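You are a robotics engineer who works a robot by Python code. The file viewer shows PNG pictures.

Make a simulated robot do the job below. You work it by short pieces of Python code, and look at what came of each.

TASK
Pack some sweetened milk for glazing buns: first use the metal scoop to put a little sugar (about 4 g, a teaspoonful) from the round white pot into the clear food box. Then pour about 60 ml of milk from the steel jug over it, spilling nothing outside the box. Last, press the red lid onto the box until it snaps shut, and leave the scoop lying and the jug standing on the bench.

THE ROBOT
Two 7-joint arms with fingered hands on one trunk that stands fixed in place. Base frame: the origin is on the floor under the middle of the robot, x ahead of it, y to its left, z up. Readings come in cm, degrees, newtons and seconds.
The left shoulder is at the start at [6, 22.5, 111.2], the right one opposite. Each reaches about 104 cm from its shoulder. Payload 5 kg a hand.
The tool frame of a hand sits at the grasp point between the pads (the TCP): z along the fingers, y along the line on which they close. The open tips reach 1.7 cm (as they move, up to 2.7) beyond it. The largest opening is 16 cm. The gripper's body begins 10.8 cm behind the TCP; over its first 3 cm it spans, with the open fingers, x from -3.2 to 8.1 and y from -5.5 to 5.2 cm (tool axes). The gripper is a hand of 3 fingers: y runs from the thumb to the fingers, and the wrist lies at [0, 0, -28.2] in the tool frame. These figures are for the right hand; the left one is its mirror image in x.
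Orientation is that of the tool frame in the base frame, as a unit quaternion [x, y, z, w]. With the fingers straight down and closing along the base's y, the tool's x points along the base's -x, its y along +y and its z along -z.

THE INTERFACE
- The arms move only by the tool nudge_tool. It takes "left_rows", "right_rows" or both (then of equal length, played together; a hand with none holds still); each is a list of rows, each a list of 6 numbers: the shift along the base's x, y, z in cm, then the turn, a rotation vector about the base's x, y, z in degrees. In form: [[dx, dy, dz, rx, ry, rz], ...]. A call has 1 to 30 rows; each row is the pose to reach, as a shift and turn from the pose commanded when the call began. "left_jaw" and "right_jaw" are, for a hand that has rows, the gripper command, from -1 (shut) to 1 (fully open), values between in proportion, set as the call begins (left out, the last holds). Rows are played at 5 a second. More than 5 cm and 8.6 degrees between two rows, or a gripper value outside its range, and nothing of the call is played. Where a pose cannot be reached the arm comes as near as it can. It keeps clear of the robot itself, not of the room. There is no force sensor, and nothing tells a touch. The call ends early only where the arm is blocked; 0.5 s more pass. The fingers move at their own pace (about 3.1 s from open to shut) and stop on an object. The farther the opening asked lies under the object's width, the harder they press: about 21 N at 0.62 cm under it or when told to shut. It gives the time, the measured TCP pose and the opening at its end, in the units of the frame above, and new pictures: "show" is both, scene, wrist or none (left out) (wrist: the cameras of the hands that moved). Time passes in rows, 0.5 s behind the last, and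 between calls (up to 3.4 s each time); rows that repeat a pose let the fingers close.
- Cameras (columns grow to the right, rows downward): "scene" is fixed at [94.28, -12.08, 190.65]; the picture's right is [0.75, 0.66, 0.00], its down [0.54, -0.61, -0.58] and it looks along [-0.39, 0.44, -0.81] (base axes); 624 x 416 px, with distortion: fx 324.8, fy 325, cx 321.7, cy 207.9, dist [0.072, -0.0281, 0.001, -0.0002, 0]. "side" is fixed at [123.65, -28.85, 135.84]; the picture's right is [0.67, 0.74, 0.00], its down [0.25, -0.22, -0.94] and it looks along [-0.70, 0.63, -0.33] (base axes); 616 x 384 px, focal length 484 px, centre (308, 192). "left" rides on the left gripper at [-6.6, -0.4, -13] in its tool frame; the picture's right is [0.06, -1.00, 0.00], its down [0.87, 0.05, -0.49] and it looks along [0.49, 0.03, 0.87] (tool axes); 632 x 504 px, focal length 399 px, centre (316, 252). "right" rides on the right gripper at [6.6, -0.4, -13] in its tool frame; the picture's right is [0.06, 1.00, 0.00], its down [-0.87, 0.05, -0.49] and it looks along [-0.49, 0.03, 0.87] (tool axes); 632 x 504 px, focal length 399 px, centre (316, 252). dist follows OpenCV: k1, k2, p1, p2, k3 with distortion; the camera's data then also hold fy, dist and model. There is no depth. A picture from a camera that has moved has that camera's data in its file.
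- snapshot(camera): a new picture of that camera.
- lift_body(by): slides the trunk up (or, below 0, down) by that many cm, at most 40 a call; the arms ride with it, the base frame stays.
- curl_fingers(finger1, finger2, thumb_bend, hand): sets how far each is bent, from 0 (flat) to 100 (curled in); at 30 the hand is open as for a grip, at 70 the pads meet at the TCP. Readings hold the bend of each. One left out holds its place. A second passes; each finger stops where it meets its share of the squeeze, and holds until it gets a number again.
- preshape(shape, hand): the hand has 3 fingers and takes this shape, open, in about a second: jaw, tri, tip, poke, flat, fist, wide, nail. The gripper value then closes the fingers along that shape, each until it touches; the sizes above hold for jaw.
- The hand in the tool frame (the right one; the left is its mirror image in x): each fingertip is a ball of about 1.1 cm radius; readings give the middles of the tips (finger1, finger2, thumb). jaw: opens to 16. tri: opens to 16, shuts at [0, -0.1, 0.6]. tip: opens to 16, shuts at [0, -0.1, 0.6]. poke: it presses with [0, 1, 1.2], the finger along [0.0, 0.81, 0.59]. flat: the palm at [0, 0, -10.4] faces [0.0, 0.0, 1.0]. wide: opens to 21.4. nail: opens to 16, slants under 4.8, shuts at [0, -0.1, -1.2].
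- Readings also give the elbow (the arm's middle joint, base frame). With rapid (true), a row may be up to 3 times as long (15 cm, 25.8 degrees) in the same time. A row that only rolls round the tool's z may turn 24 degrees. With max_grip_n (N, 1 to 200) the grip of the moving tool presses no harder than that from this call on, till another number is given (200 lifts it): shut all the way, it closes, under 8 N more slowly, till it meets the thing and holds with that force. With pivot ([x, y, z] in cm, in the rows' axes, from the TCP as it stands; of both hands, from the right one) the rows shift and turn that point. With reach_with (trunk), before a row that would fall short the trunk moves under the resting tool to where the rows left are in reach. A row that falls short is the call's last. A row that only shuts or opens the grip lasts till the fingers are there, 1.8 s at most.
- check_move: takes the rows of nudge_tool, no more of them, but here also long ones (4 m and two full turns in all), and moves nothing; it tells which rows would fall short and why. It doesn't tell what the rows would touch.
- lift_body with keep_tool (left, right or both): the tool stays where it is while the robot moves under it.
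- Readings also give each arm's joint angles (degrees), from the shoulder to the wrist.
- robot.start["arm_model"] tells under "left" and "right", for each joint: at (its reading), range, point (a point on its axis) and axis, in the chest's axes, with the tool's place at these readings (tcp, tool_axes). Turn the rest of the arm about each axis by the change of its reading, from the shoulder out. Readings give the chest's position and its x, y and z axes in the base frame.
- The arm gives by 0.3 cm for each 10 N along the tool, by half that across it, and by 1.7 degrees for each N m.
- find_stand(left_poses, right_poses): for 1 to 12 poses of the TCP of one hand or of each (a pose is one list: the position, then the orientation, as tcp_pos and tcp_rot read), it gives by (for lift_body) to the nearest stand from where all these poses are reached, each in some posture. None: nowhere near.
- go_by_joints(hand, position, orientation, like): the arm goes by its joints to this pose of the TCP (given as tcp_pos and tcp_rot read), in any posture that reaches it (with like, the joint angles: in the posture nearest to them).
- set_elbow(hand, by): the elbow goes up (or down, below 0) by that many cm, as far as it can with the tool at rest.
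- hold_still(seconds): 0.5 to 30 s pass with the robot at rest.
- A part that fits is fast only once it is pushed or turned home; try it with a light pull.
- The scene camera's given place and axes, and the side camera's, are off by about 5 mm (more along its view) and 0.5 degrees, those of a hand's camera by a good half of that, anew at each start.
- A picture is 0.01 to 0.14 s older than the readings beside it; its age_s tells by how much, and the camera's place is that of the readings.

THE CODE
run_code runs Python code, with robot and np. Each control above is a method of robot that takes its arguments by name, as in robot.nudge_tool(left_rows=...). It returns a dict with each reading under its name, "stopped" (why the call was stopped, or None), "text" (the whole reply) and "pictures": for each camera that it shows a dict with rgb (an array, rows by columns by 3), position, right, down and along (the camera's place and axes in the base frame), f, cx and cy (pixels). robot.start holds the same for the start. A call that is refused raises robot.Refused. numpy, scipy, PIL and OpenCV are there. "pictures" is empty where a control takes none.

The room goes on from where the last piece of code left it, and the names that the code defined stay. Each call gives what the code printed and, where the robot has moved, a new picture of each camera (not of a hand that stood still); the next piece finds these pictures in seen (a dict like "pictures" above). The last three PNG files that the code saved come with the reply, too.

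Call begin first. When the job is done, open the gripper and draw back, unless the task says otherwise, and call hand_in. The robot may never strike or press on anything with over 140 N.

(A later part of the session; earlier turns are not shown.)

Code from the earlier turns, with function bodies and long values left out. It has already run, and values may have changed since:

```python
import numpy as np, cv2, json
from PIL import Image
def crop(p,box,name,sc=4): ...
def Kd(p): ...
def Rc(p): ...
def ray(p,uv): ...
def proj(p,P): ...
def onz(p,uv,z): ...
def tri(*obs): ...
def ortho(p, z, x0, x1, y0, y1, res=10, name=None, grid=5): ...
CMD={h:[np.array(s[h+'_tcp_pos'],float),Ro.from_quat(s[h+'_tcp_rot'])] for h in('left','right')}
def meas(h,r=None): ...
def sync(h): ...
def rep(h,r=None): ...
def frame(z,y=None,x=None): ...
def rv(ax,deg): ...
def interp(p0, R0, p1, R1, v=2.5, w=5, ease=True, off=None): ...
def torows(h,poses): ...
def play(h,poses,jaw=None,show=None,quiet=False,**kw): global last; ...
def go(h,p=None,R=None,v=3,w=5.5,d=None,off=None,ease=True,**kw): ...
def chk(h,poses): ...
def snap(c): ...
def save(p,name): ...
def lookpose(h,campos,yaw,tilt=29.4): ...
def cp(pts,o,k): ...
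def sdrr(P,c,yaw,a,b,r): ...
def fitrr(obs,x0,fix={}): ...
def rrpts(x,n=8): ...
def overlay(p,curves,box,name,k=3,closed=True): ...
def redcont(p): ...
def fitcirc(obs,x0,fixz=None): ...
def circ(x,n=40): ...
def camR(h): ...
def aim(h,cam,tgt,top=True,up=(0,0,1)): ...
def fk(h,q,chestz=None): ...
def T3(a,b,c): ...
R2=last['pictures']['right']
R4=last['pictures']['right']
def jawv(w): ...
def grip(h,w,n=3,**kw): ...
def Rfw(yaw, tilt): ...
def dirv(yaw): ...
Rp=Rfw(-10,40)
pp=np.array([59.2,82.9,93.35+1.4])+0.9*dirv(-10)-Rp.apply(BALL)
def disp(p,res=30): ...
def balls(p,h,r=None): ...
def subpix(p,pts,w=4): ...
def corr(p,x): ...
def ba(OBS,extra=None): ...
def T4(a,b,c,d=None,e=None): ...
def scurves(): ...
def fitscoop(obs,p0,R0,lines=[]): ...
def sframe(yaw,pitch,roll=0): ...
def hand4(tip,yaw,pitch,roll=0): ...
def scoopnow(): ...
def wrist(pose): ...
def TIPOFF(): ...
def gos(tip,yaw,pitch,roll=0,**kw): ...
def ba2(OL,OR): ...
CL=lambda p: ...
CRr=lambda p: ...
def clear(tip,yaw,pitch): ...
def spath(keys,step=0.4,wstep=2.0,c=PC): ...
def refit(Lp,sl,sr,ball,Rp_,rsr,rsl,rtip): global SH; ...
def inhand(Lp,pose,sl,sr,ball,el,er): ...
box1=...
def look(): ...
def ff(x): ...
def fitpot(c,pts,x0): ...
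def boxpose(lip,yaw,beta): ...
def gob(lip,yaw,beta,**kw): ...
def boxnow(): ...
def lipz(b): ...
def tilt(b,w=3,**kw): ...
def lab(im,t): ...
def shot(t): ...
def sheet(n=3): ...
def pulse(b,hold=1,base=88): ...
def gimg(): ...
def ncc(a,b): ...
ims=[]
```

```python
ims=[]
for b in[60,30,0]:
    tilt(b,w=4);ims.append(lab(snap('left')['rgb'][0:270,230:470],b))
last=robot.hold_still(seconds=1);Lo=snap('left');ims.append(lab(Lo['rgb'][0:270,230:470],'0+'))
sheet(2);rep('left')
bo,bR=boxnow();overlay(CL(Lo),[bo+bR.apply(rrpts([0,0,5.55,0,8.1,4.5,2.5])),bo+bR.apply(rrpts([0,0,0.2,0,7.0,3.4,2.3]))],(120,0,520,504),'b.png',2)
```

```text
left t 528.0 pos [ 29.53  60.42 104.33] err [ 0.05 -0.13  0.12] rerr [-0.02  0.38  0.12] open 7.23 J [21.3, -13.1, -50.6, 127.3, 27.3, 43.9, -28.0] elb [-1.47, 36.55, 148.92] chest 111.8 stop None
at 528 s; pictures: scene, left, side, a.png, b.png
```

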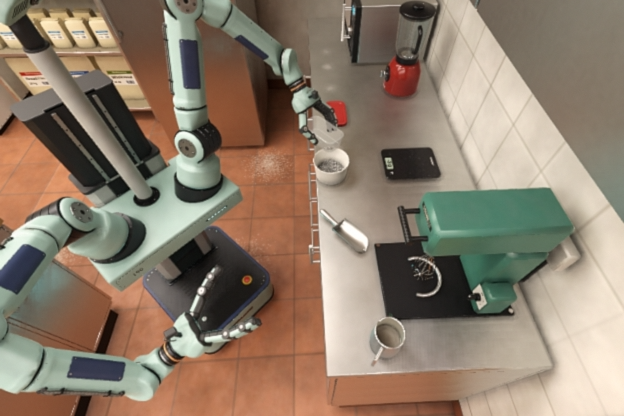

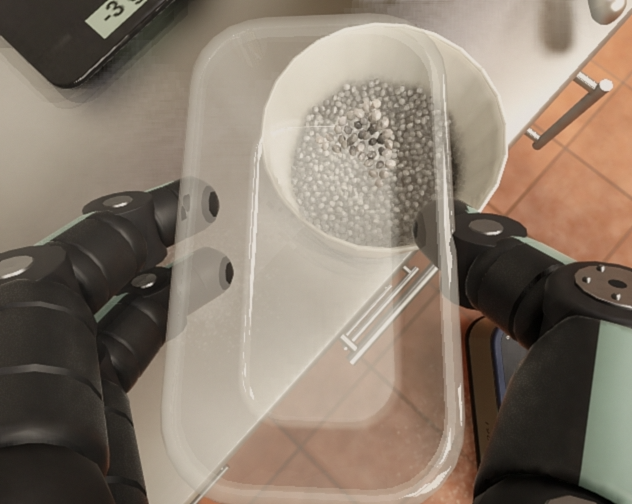

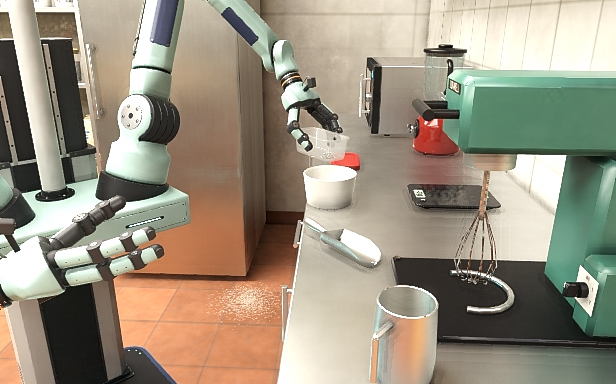

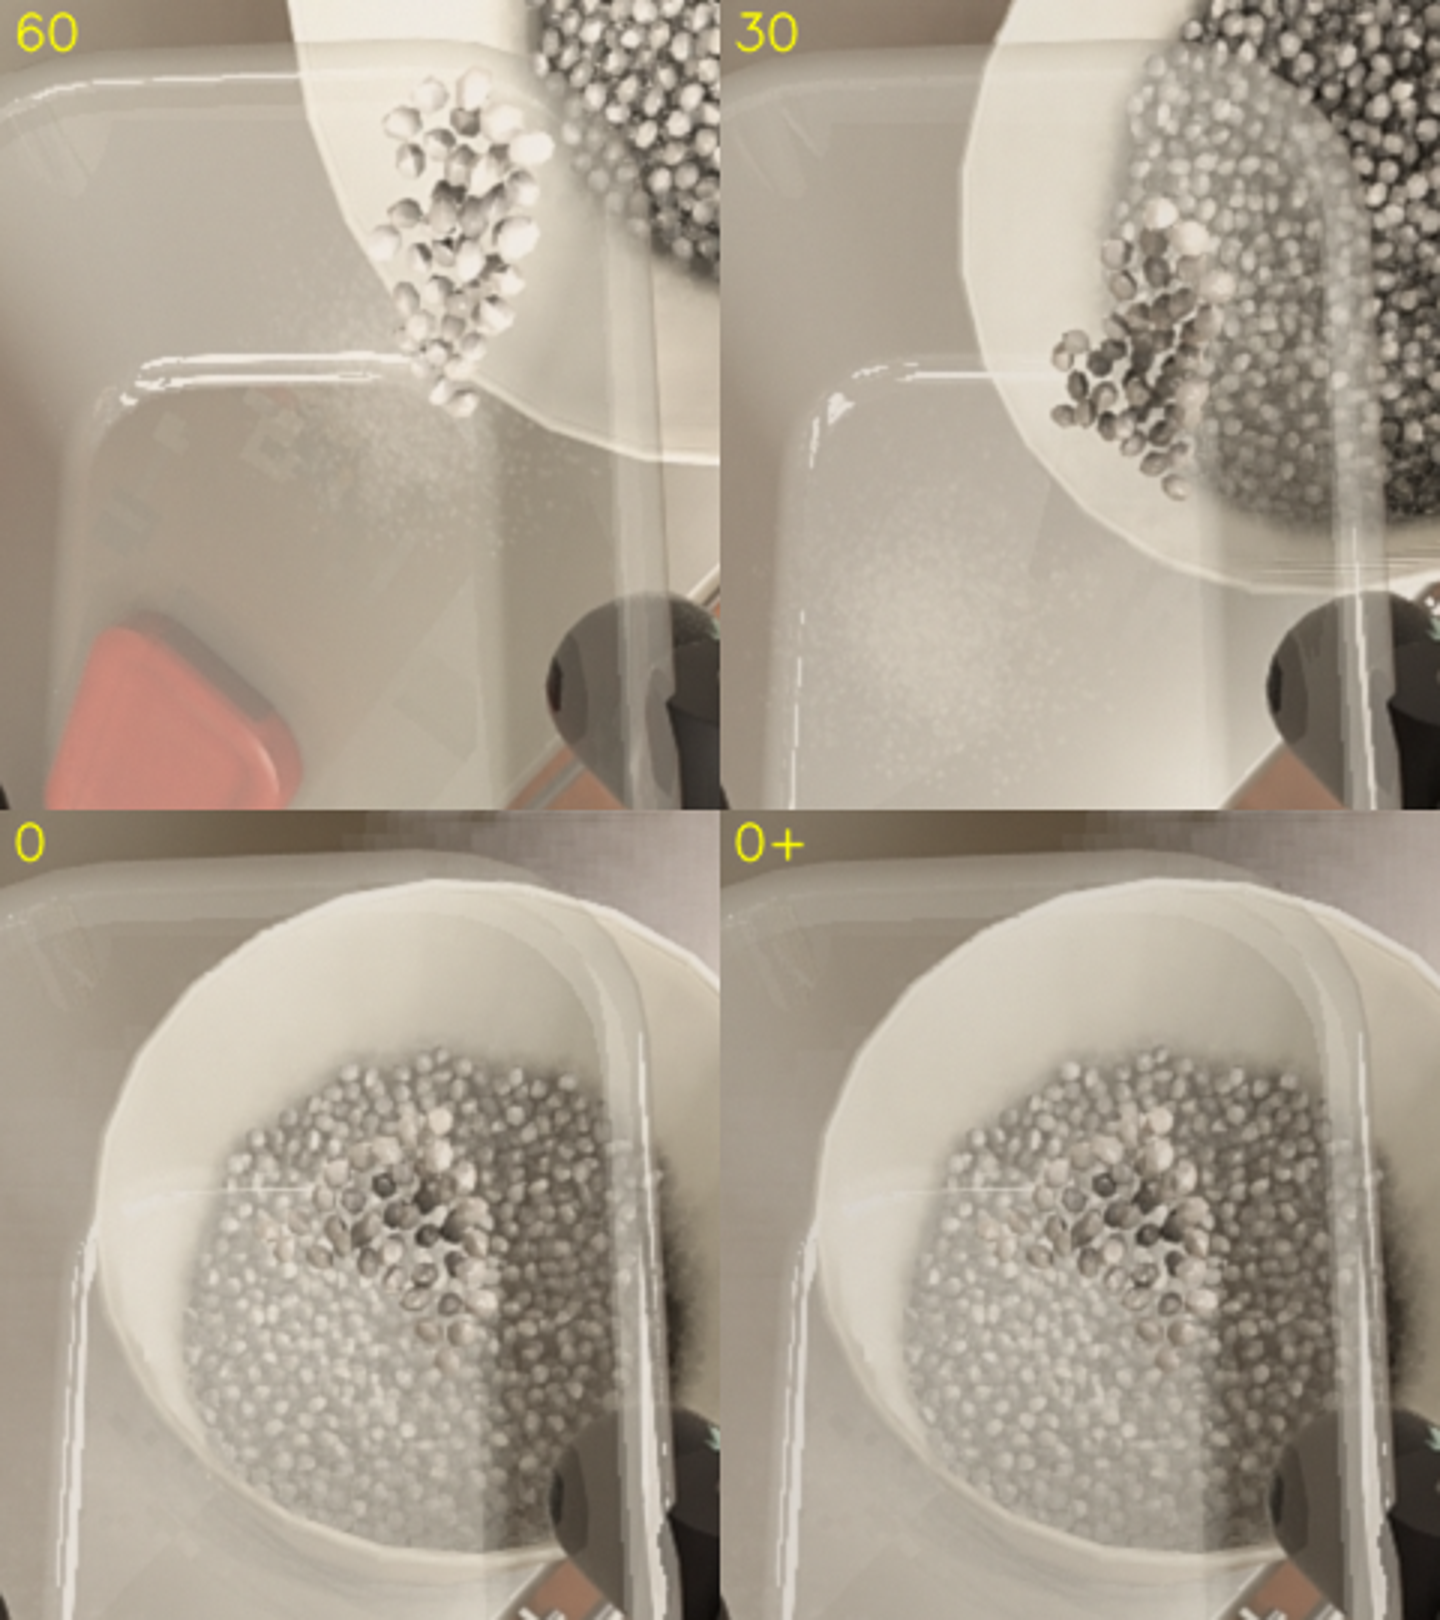

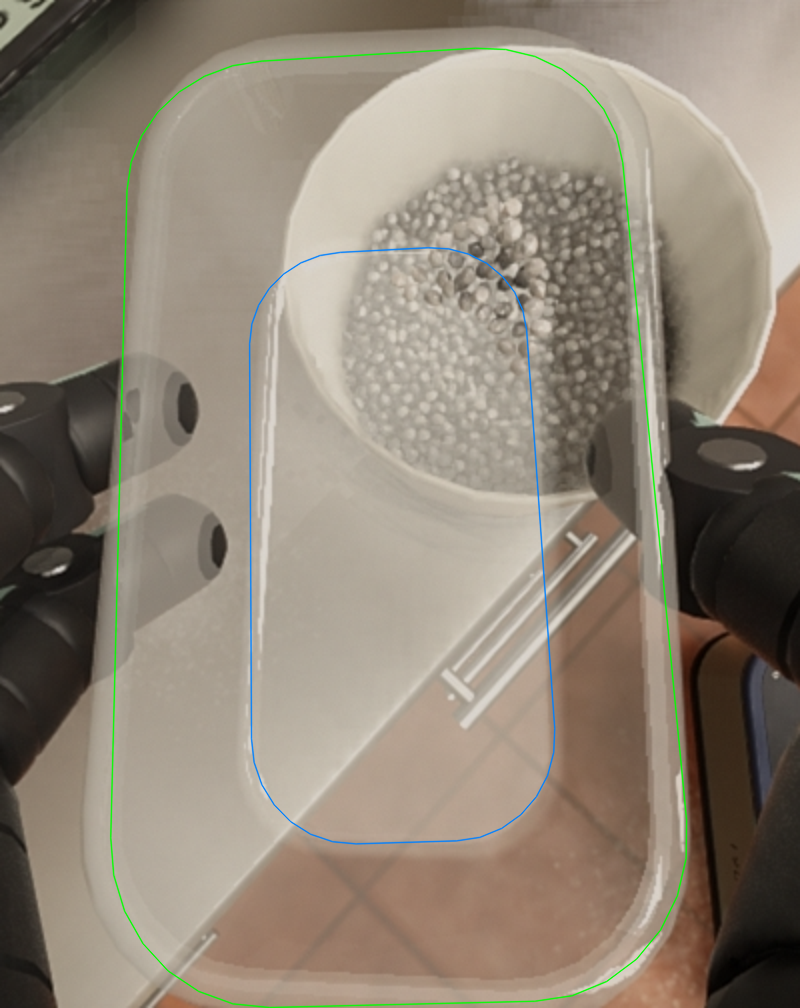

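```python
crop(Lo,(0,0,200,100),'b.png',5)
go('left',pp+[-10,-1,9],Rp,v=2.5,show='wrist')
ds=[]
for i in range(6):
    last=robot.hold_still(seconds=1);q=CL(snap('left'));ds.append(disp(q,25))
Image.fromarray(np.vstack([np.hstack(ds[:3]),np.hstack(ds[3:])])).resize((1350,440),Image.BICUBIC).save('a.png')
```

```text
left t 531.9 pos [ 49.73  81.8  104.32] err [ 0.02 -0.01  0.11] rerr [ 0.   -0.14  0.24] open 7.25 J [39.6, 37.9, -49.1, 61.3, 39.0, 91.2, -39.5] elb [24.7, 51.04, 133.66] chest 111.99 stop None
at 538 s; pictures: scene, left, side, b.png, a.png
```

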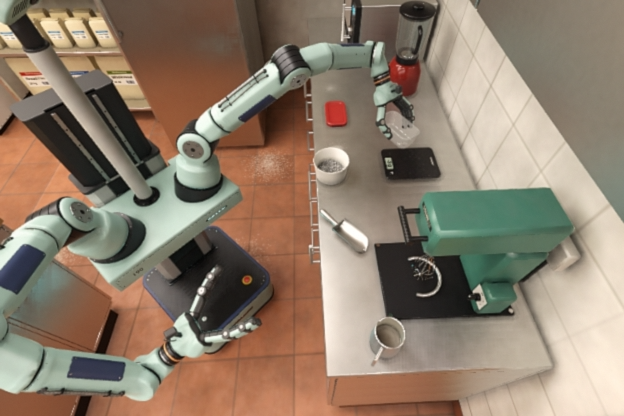

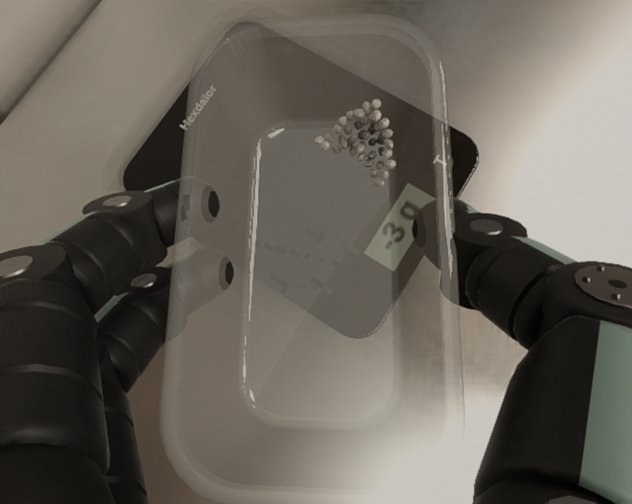

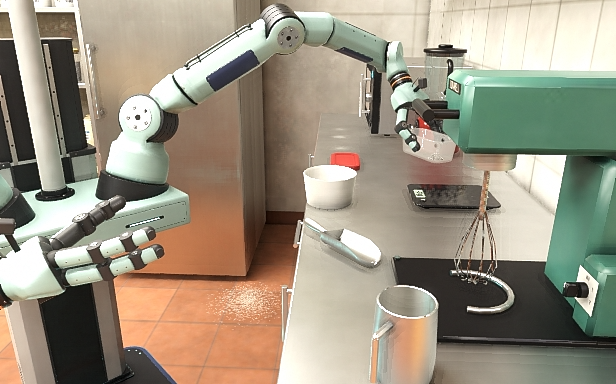

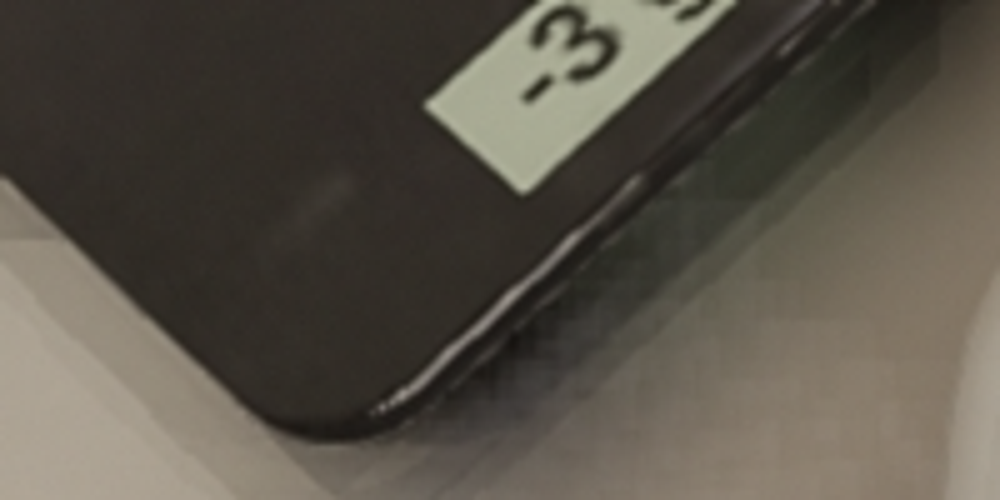

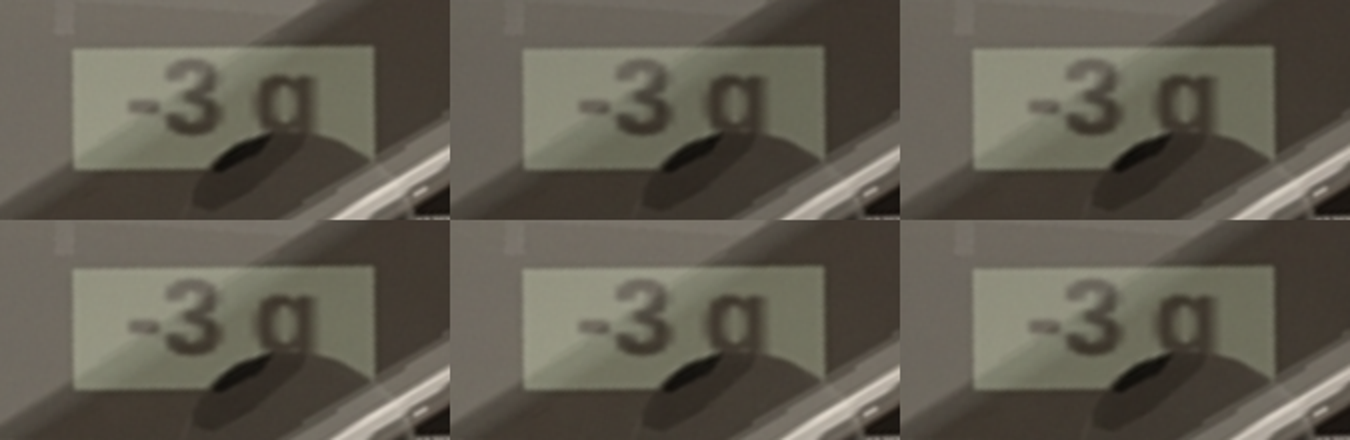

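```python
Lp_=snap('left');crop(Lp_,(305,85,410,195),'c.png',9)
go('left',pp+[0,0,5],Rp,v=2.5)
go('left',pp+[0,0,0.3],Rp,v=1)
grip('left',11.5,6)
go('left',pp+[0,0,8],Rp,v=1.5)
ds=[]
for i in range(3):
    last=robot.hold_still(seconds=1.5);Lq=snap('left');ds.append(disp(CL(Lq),25))
Image.fromarray(np.hstack(ds)).resize((1350,220),Image.BICUBIC).save('a.png');save(Lq,'b.png')
```

```text
left t 539.6 pos [ 59.74  82.78 100.2 ] err [ 0.03 -0.03 -0.01] rerr [-0.07 -0.14  0.09] open 7.25 J [42.2, 51.0, -46.9, 40.5, 42.8, 89.7, -26.5] elb [28.58, 52.94, 125.48] chest 111.99 stop None
left t 541.6 pos [59.64 82.72 95.74] err [-0.07 -0.09  0.23] rerr [ 0.11 -0.15  0.28] open 7.25 J [42.0, 53.4, -47.4, 44.0, 47.1, 86.2, -29.7] elb [29.53, 53.38, 123.67] chest 111.73 stop None
left t 544.3 pos [59.64 82.7  95.74] err [-0.07 -0.11  0.23] rerr [ 0.01 -0.04  0.24] open 11.3 J [42.0, 53.4, -47.5, 43.9, 47.0, 86.3, -29.7] elb [29.53, 53.38, 123.67] chest 111.73 stop None
left t 546.4 pos [ 59.62  82.81 103.34] err [-0.09 -0.    0.13] rerr [ 0.01 -0.04  0.24] open 11.3 J [42.1, 49.9, -48.5, 37.5, 41.4, 93.3, -24.9] elb [28.15, 53.21, 125.89] chest 111.73 stop None
at 551 s; pictures: scene, left, side, c.png, a.png, b.png
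```

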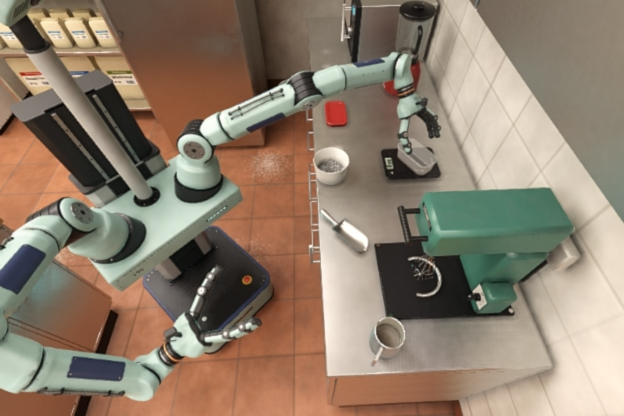

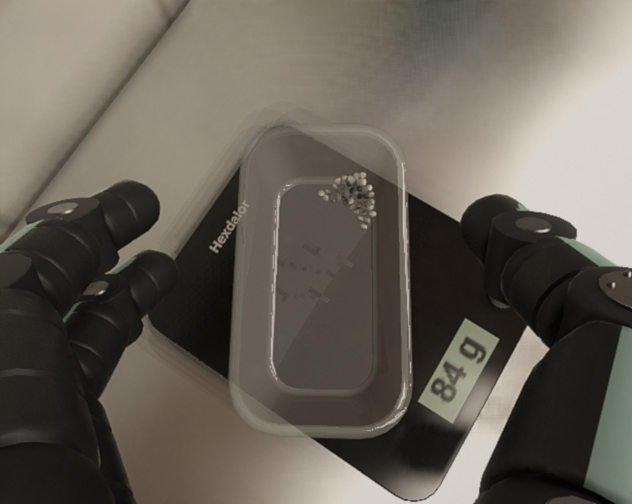

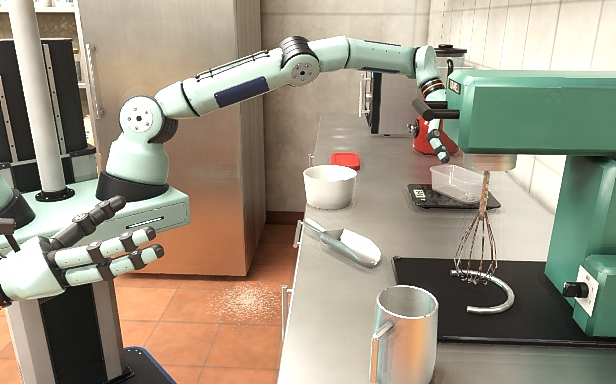

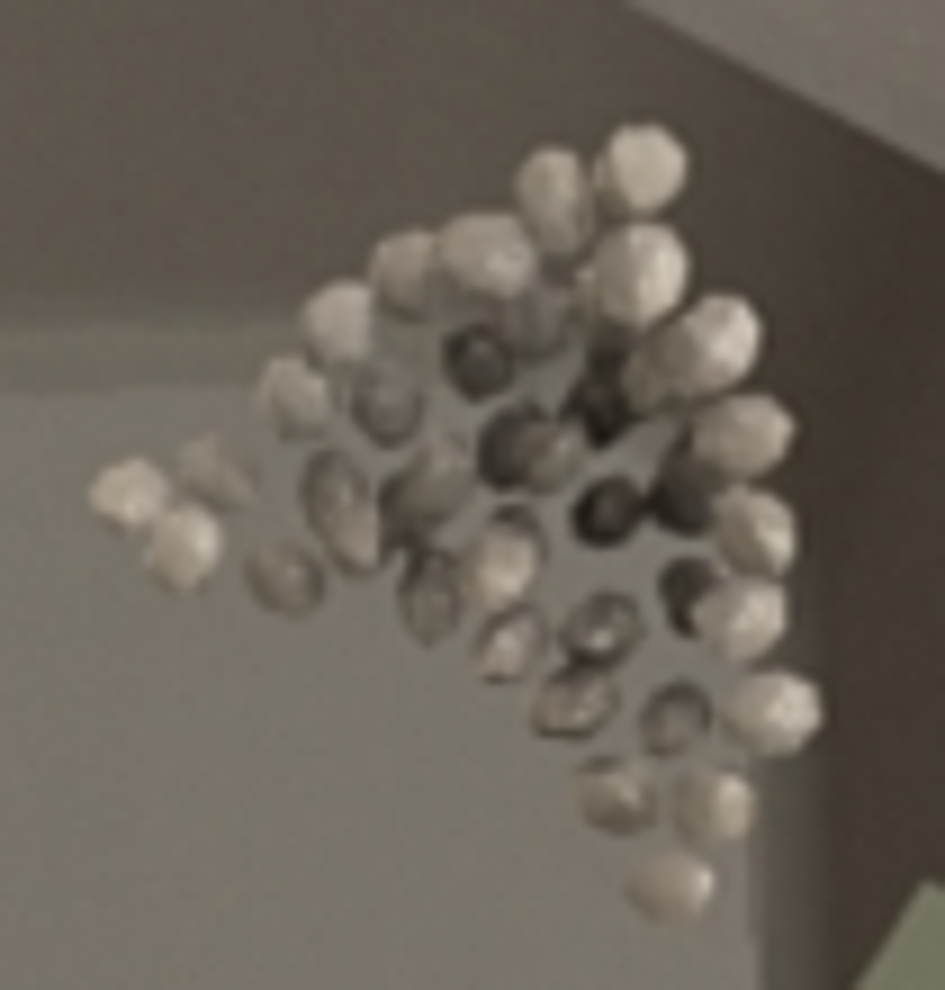

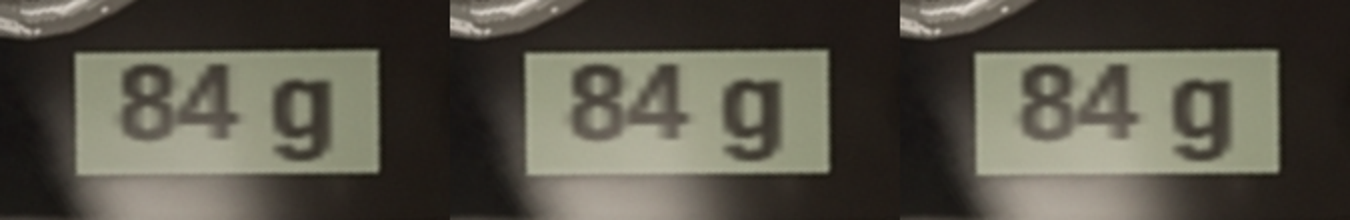

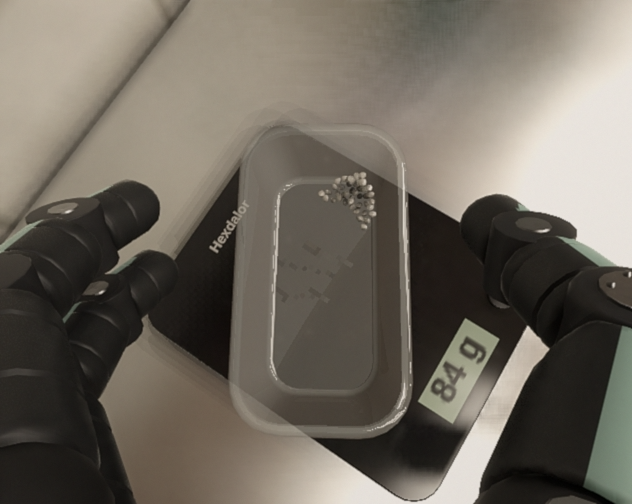

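```python
box2=fitrr([(CL(Lq),[(303,124),(345,123),(388,137),(405,178),(410,290),(412,385),(398,422),(350,437),(280,438),(238,420),(229,380),(233,280),(239,175),(253,137)])],box1,{'z':97.34,'a':8.27,'b':4.59,'r':2.6})
JC=np.array([90.9,17.45,0])
Rj=Rfw(-25,70)
pj=JC+[0,0,95.9]-Rj.apply([0,0,0.2])
pre=pj-15*dirv(-25)+[0,0,6]
print(wrist((pj,Rj)),pj+Rj.apply([-8,0,-13]))
r=chk('left',[(np.array([52,60,112.]),Rfw(-10,45)),(np.array([62,34,108.]),Rfw(-20,60)),(pre,Rj),(pj,Rj),(pj+[0,0,6],Rj)])
go('left',[52,60,112],Rfw(-10,45),jaw=jawv(12.5))
go('left',[64,33,108],Rfw(-20,65))
go('left',pre,Rj,v=2,show='wrist');L30=last['pictures']['left']
```

```text
{'cx': 59.5, 'cy': 82.75, 'z': 97.34, 'yaw': -13.02, 'a': 8.27, 'b': 4.59, 'r': 2.6} rms 0.06
[ 66.71  28.73 105.61] [ 82.14  21.54 107.93]
every row is in reach
left fingertips at the last pose, as now bent (base frame): [[94.7, 23.1, 103.3], [93.8, 23.6, 100.5], [88.3, 11.0, 102.0]]
left t 553.8 pos [ 51.86  60.   112.28] err [-0.14  0.    0.28] rerr [-0.16  0.17  0.24] open 12.25 J [-4.4, 5.7, -58.7, 104.3, 34.4, 54.5, -21.3] elb [12.28, 38.82, 148.43] chest 111.79 stop None
left t 557.1 pos [ 63.96  32.98 108.23] err [-0.04 -0.02  0.23] rerr [-0.07  0.31  0.25] open 12.25 J [-14.5, 14.2, -43.1, 128.7, 100.5, 46.9, -74.2] elb [18.59, 35.27, 147.96] chest 111.76 stop None
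left t 560.1 pos [ 77.11  23.8  102.12] err [-0.03 -0.07  0.15] rerr [-0.03  0.35  0.39] open 12.25 J [-12.9, 38.6, -34.9, 112.3, 112.2, 58.4, -80.1] elb [33.37, 28.81, 140.96] chest 111.76 stop None
at 560 s; pictures: scene, left, side
```

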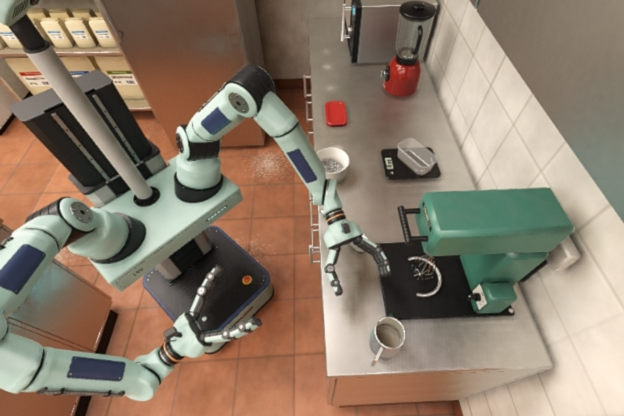

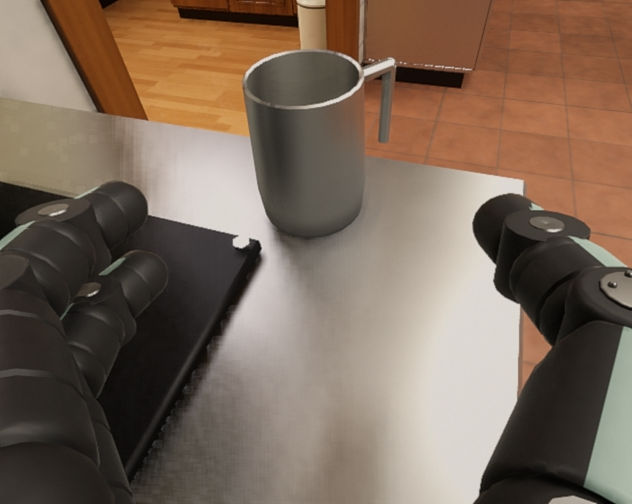

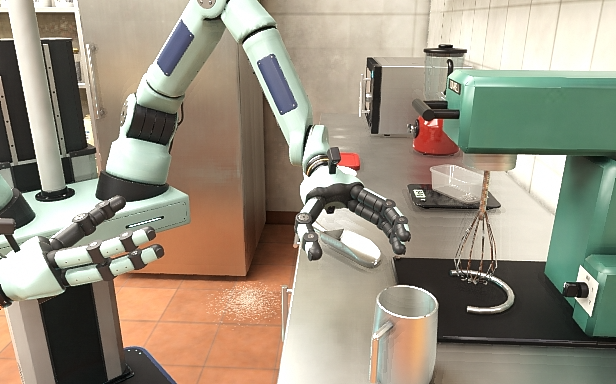

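```python
jug=fitcirc([(CRr(R2),cp([(228,615),(300,567),(410,556),(540,577),(608,625),(550,676),(440,692),(300,672)],(200,140),4)),
 (CRr(R4),cp([(415,139),(610,205),(699,380),(625,575),(425,652),(220,575),(140,385),(220,210)],(200,140),4)),
 (CL(L30),[(243,84),(262,58),(305,49),(345,55),(364,74),(345,98),(300,108),(262,103)])],[91.7,17.8,101,4])
hcn=tri((CRr(R2),cp([(62,510)],(200,140),4)[0]),(CRr(R4),cp([(890,635)],(200,140),4)[0]),(CL(L30),(390,63)));hbt=tri((CRr(R2),cp([(104,240)],(200,140),4)[0]),(CRr(R4),cp([(778,728)],(200,140),4)[0]),(CL(L30),(383,140)));print(hcn,hbt)
overlay(CL(L30),[circ(jug)]+[circ([jug[0],jug[1],z,jug[3]]) for z in(90,93,96)]+[np.array([hcn[0],hbt[0]])],(210,30,420,260),'a.png',5)
overlay(CRr(R2),[circ(jug)]+[circ([jug[0],jug[1],z,jug[3]]) for z in(90,93,96)],(200,140,400,340),'b.png',4)
```

```text
circle [ 91.15  17.66 101.09   3.94] rms 0.122
(array([92.21, 10.26, 99.6 ]), [0.07, 0.16, 0.16]) (array([92.19, 10.31, 93.06]), [0.06, 0.11, 0.14])
at 560 s; pictures: a.png, b.png
```

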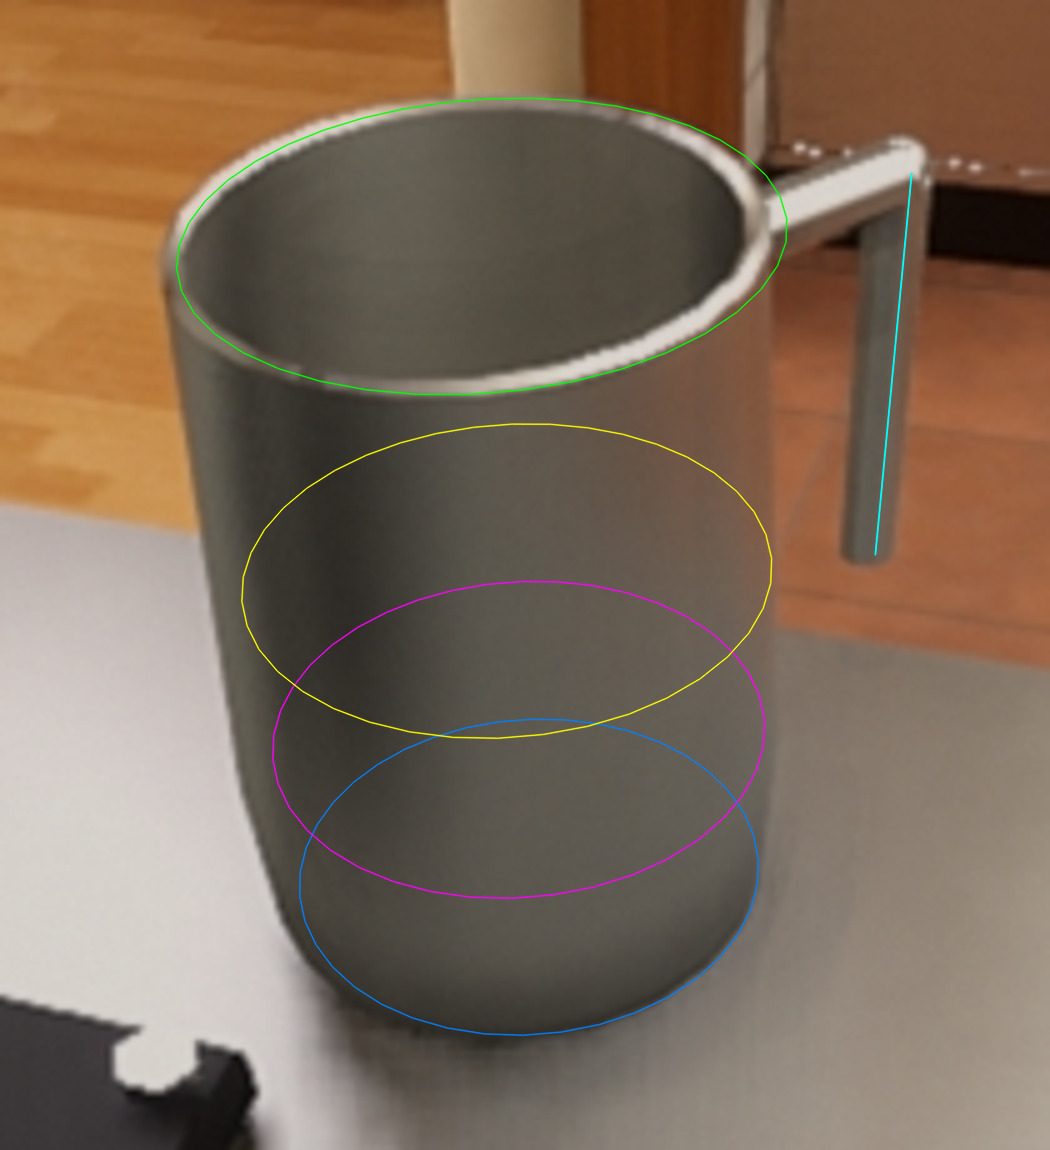

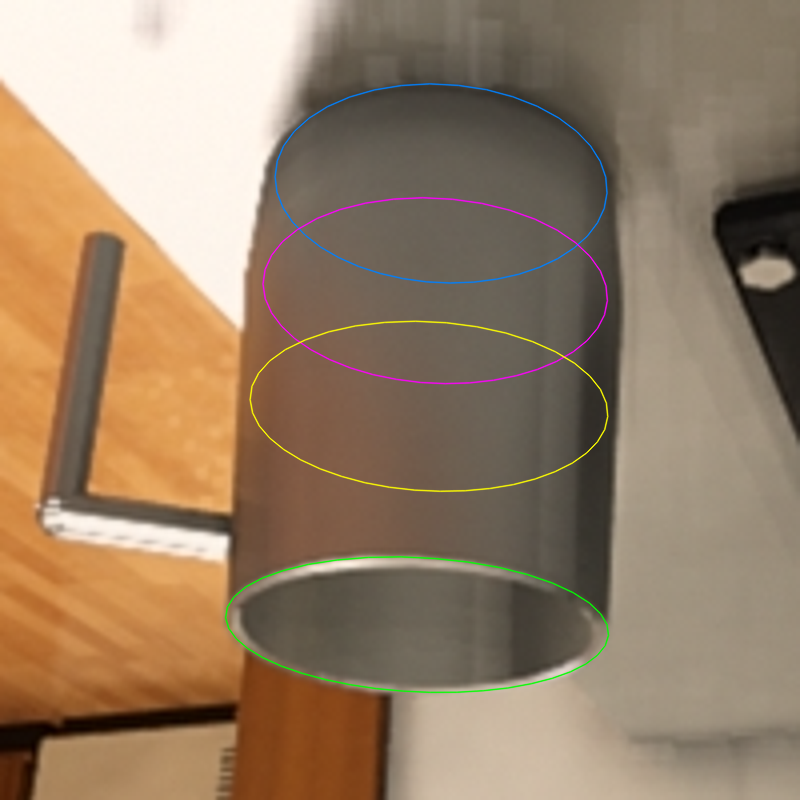

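```python
JC=np.array([91.2,17.8,0])
pj=JC+[0,0,95.2]-Rj.apply([0,0,0.15])
go('left',pj-Rj.apply([0,0,7]),Rj,v=1.5)
go('left',pj,Rj,v=1,show='wrist');L31=last['pictures']['left']
crop(snap('scene'),(340,270,440,380),'a.png',8)
```

```text
left t 562.4 pos [85.13 20.66 97.69] err [0.02 0.02 0.04] rerr [-0.06  0.19 -0.02] open 12.25 J [-11.4, 51.2, -32.1, 96.6, 116.4, 55.3, -74.7] elb [39.2, 26.05, 134.56] chest 111.76 stop None
left t 565.0 pos [91.14 17.8  95.34] err [ 0.07 -0.06  0.09] rerr [-0.06  0.19 -0.02] open 12.25 J [-10.5, 59.6, -30.3, 82.9, 118.1, 49.3, -67.5] elb [42.06, 23.93, 129.73] chest 111.76 stop None
at 565 s; pictures: scene, left, side, a.png
```

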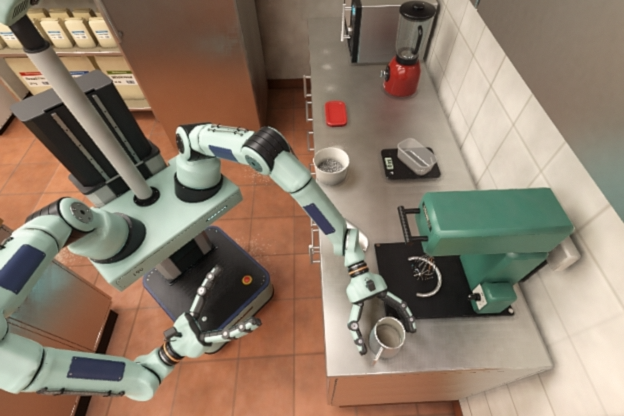

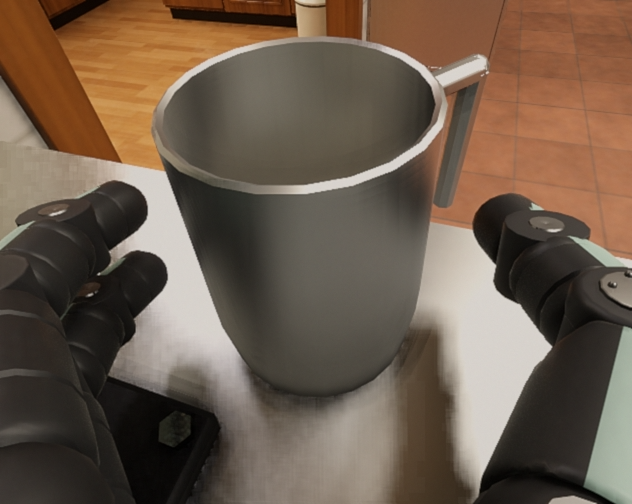

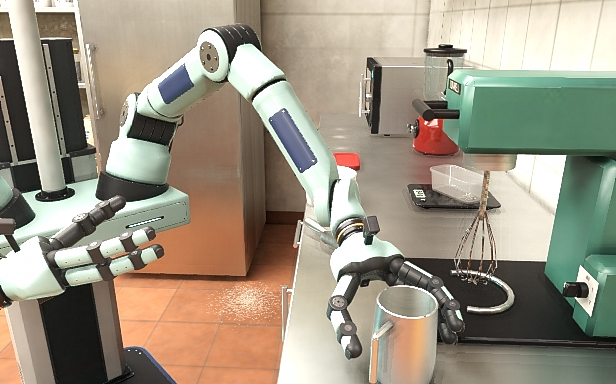

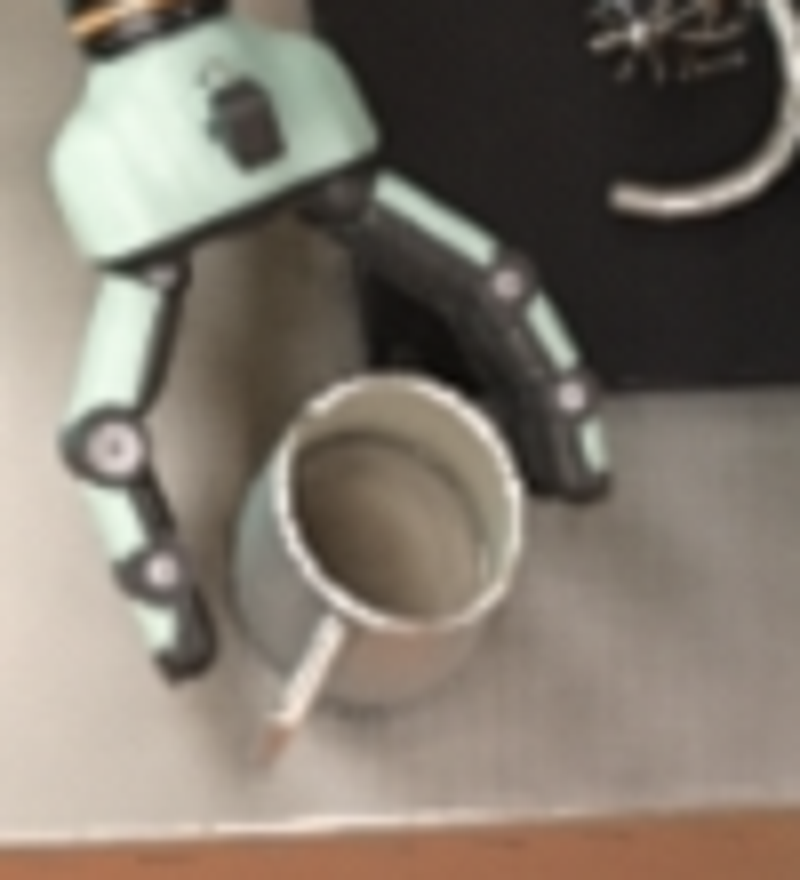

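```python
rimpts=[(152,130),(170,85),(230,50),(310,37),(400,50),(447,100),(425,150),(370,180),(290,195),(200,178)]
j2=fitcirc([(CL(L31),rimpts),(CL(L30),[(243,84),(262,58),(305,49),(345,55),(364,74),(345,98),(300,108),(262,103)])],jug)
pm,Rm_=meas('left');print('jug axis in tool',Rm_.inv().apply([j2[0],j2[1],95.2]-pm))
dy=Rm_.inv().apply([j2[0],j2[1],95.2]-pm)[1]
go('left',pj+Rj.apply([0,dy+0.1,0]),Rj);pj=CMD['left'][0]
grip('left',0,8,max_grip_n=10);print(last['left_fingertips'])
grip('left',0,4,max_grip_n=200,show='wrist');print(last['left_fingertips']);L32=last['pictures']['left']
go('left',pj+[0,0,2],Rj,v=0.7,show='wrist');L33=last['pictures']['left']
last=robot.hold_still(seconds=4);L34=snap('left');print(last['left_fingertips'])
crop(np.hstack([x['rgb'][0:430,130:510] for x in(L32,L33,L34)]),(0,0,1140,430),'a.png',1)
```

```text
circle [ 91.17  17.83 101.12   3.93] rms 0.071
jug axis in tool [0.13 0.04 0.06]
left t 565.5 pos [91.27 18.07 95.28] err [0.14 0.08 0.03] rerr [-0.01  0.11 -0.13] open 12.25 J [-10.3, 59.7, -30.3, 82.6, 117.7, 49.3, -67.3] elb [42.06, 24.14, 129.63] chest 111.76 stop None
left t 569.1 pos [91.29 18.03 95.29] err [0.16 0.04 0.04] rerr [-0.01  0.11 -0.13] open 7.81 J [-10.3, 59.7, -30.4, 82.5, 117.9, 49.2, -67.3] elb [42.32, 23.95, 129.78] chest 111.76 stop None
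[[-1.51, 4.7, 0.56], [1.53, 4.99, 0.57], [0.0, -5.29, 0.51]]
left t 570.0 pos [91.28 18.03 95.29] err [0.15 0.04 0.04] rerr [-0.01  0.11 -0.13] open 7.67 J [-10.4, 59.7, -30.4, 82.6, 117.9, 49.2, -67.3] elb [42.32, 23.95, 129.78] chest 111.76 stop None
[[-1.54, 4.65, 0.54], [1.48, 4.93, 0.61], [0.01, -5.22, 0.47]]
left t 571.4 pos [91.19 17.9  97.46] err [ 0.06 -0.09  0.21] rerr [-0.01  0.11 -0.13] open 7.66 J [-11.1, 57.6, -30.4, 83.1, 116.5, 47.8, -65.3] elb [41.61, 24.01, 131.3] chest 111.76 stop None
[[-1.51, 4.61, 0.69], [1.48, 4.93, 0.61], [0.01, -5.22, 0.47]]
at 575 s; pictures: scene, left, side, a.png
```

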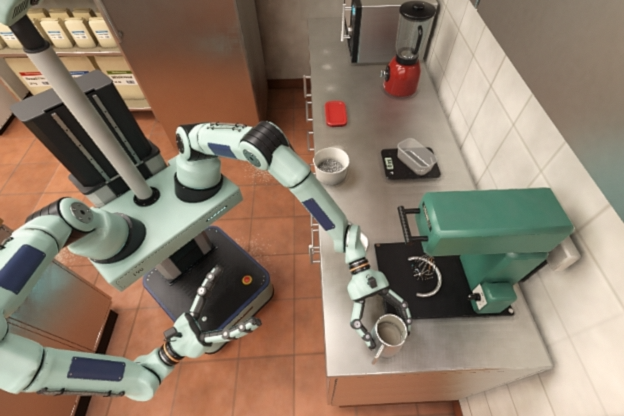

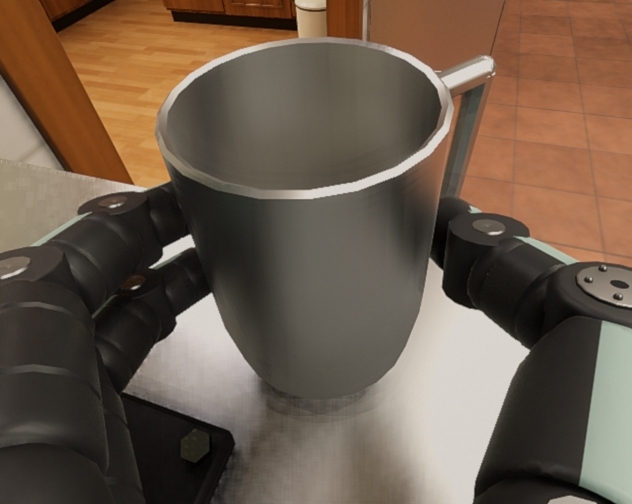

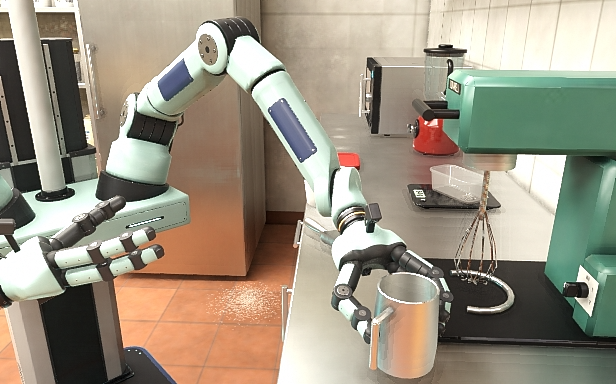

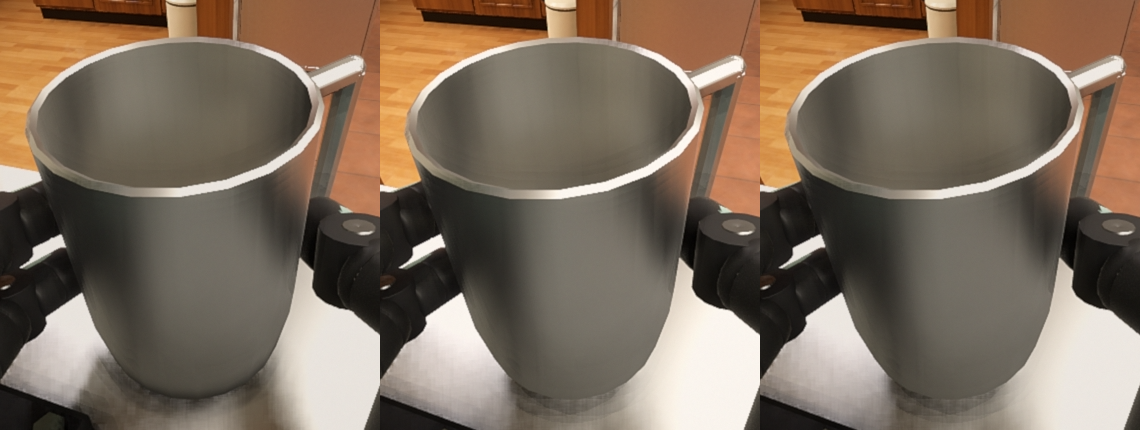

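```python
JH=[Rj.inv().apply(np.array([91.2,17.83,90.0])-pj),Rj.inv()*rv([0,0,1],-25)]
JHt=11.12
rin=lambda z:np.interp(z,[0.3,1,3,6,JHt],[3.55,3.75,4.0,3.88,3.63])
c4=CRr(R4)
for z in [94,94.5,95,95.5]:
    print(z,[round(float(np.linalg.norm(onz(c4,uv,z)[:2]-[91.15,17.62])),2) for uv in cp([(400,328),(250,400),(520,350),(205,490),(620,480)],(200,140),4)])
g=np.mgrid[-4:4.01:0.08,-4:4.01:0.08,0.35:JHt:0.08].reshape(3,-1).T;g=g[np.hypot(g[:,0],g[:,1])<rin(g[:,2])]
for h in(4.5,5,5.5):print('level',h,(g[:,2]<h).sum()*0.08**3)
for t in(50,54,58,60,62,64,66,68,70):
    c,s_=np.cos(np.radians(t)),np.sin(np.radians(t));print(t,round(((g[:,2]-JHt)*c-(g[:,0]-3.63)*s_<0).sum()*0.08**3))
EY=167.0;ED=dirv(EY);BC=np.array([59.5,82.75,0])
def jugR(t,spin): return rv(np.cross([0,0,1],ED),t)*rv([0,0,1],spin)
def jugpose(lip,t,spin):
    Rt=rv(np.cross([0,0,1],ED),t);base=np.array(lip,float)-Rt.apply(3.93*ED+[0,0,JHt])
    R=jugR(t,spin)*JH[1].inv();return base-R.apply(JH[0]),R
HP=np.array([[x,y,z] for x in(-1.5,1.5) for y,z in[(4.8,.6),(6.1,-1.6),(6.7,-4.9),(5.2,-7.5),(3.6,-10)]]+[[0,-5.2,.5],[0,-6.3,-1.6],[0,-7.2,-5],[-7,0,-13]])
def lipat(t): return BC+3.0*ED+[0,0,97.35+0.7+JHt*np.cos(np.radians(t))+0.3]
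def spin(t): return np.interp(t,[0,20,45],[65,85,115])
for t in(0,20,35,45,55,60,66,70):
    h=jugpose(lipat(t),t,spin(t));P=h[0]+h[1].apply(HP)
    print(t,'lip',lipat(t),'tcp',h[0],'wrist',wrist(h),np.linalg.norm(wrist(h)-[6,22.5,111.8]).round(1),'lowest hand',(P[:,2].min()-1.25).round(2),P[P[:,2].argmin()])
```

```text
94 [4.13, 4.03, 4.18, 3.91, 3.93]
94.5 [3.89, 3.86, 3.96, 3.82, 3.81]
95 [3.64, 3.68, 3.73, 3.73, 3.7]
95.5 [3.39, 3.52, 3.51, 3.64, 3.6]
level 4.5 196.04684800000004
level 5 223.23763200000005
level 5.5 246.27251200000003
50 301
54 269
58 233
60 214
62 195
64 177
66 159
68 141
70 124
0 lip [ 56.58  83.42 109.47] tcp [ 60.25  82.47 103.6 ] wrist [ 49.05  58.46 113.25] 56.1 lowest hand 100.74 [ 55.92  84.55 101.99]
20 lip [ 56.58  83.42 108.8 ] tcp [ 62.01  82.02 104.6 ] wrist [ 56.27  56.42 114.92] 60.7 lowest hand 100.2 [ 58.05  82.3  101.45]
35 lip [ 56.58  83.42 107.46] tcp [ 62.92  81.79 104.88] wrist [ 61.44  57.69 119.44] 66.1 lowest hand 99.82 [ 59.9   80.38 101.07]
45 lip [ 56.58  83.42 106.21] tcp [ 63.28  81.7  104.84] wrist [ 63.18  60.29 123.19] 69.5 lowest hand 99.75 [ 61.11  79.21 101.  ]
55 lip [ 56.58  83.42 104.73] tcp [ 63.41  81.67 104.57] wrist [ 60.14  61.   123.47] 67.4 lowest hand 99.27 [ 61.92  79.03 100.52]
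60 lip [ 56.58  83.42 103.91] tcp [ 63.4   81.67 104.37] wrist [ 58.51  61.37 123.32] 66.3 lowest hand 99.01 [ 62.25  78.95 100.26]
66 lip [ 56.58  83.42 102.87] tcp [ 63.32  81.69 104.07] wrist [ 56.5   61.84 122.89] 65.0 lowest hand 98.68 [62.59 78.87 99.93]
70 lip [ 56.58  83.42 102.15] tcp [ 63.22  81.72 103.83] wrist [ 55.13  62.15 122.46] 64.0 lowest hand 98.44 [62.77 78.83 99.69]
at 575 s; pictures: none, as the robot has not moved
```

```python
def Rup(yaw): return rv([0,0,1],yaw)*JH[1].inv()
way=[(pj+[0,0,6],Rup(-25)),(np.array([73,26,102.]),Rup(-15)),(np.array([63,50,105.]),Rup(25)),jugpose(lipat(0),0,65)]
r=chk('left',way+[jugpose(lipat(t),t,spin(t)) for t in(20,35,45,55,62,72)])
if 'every row' in r['text']:
    go('left',*way[0],v=1.2)
    for w_ in way[1:]:go('left',*w_,v=2,w=3.5)
    L35=snap('left')
    crop(np.hstack([x['rgb'][0:430,130:510] for x in(L34,L35)]),(0,0,760,430),'a.png',1)
```

```text
every row is in reach
left fingertips at the last pose, as now bent (base frame): [[60.4, 80.4, 100.1], [62.9, 78.7, 99.7], [65.3, 84.9, 107.4]]
left t 576.9 pos [ 91.21  17.94 101.26] err [ 0.08 -0.05  0.01] rerr [0.05 0.26 0.03] open 7.66 J [-12.4, 53.8, -30.4, 83.4, 113.4, 44.7, -60.7] elb [40.05, 24.59, 133.05] chest 111.76 stop None
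left t 580.2 pos [ 73.11  25.9  102.14] err [ 0.11 -0.1   0.14] rerr [-0.02  0.12 -0.17] open 7.67 J [-19.1, 35.7, -39.8, 123.5, 126.9, 61.1, -90.2] elb [31.38, 27.43, 143.02] chest 111.76 stop None
left t 584.5 pos [ 63.08  49.97 105.05] err [ 0.08 -0.03  0.05] rerr [-0.22 -0.03  0.08] open 7.66 J [-25.5, 27.9, -57.8, 134.0, 159.9, 57.9, -97.5] elb [26.2, 29.0, 146.3] chest 111.76 stop None
left t 590.5 pos [ 60.35  82.47 103.73] err [ 0.1  -0.    0.13] rerr [ 0.03 -0.19  0.06] open 7.63 J [-8.8, 68.5, -88.4, 96.8, 158.9, 23.8, -21.3] elb [43.63, 25.94, 126.36] chest 111.99 stop None
at 590 s; pictures: scene, left, side, a.png
```

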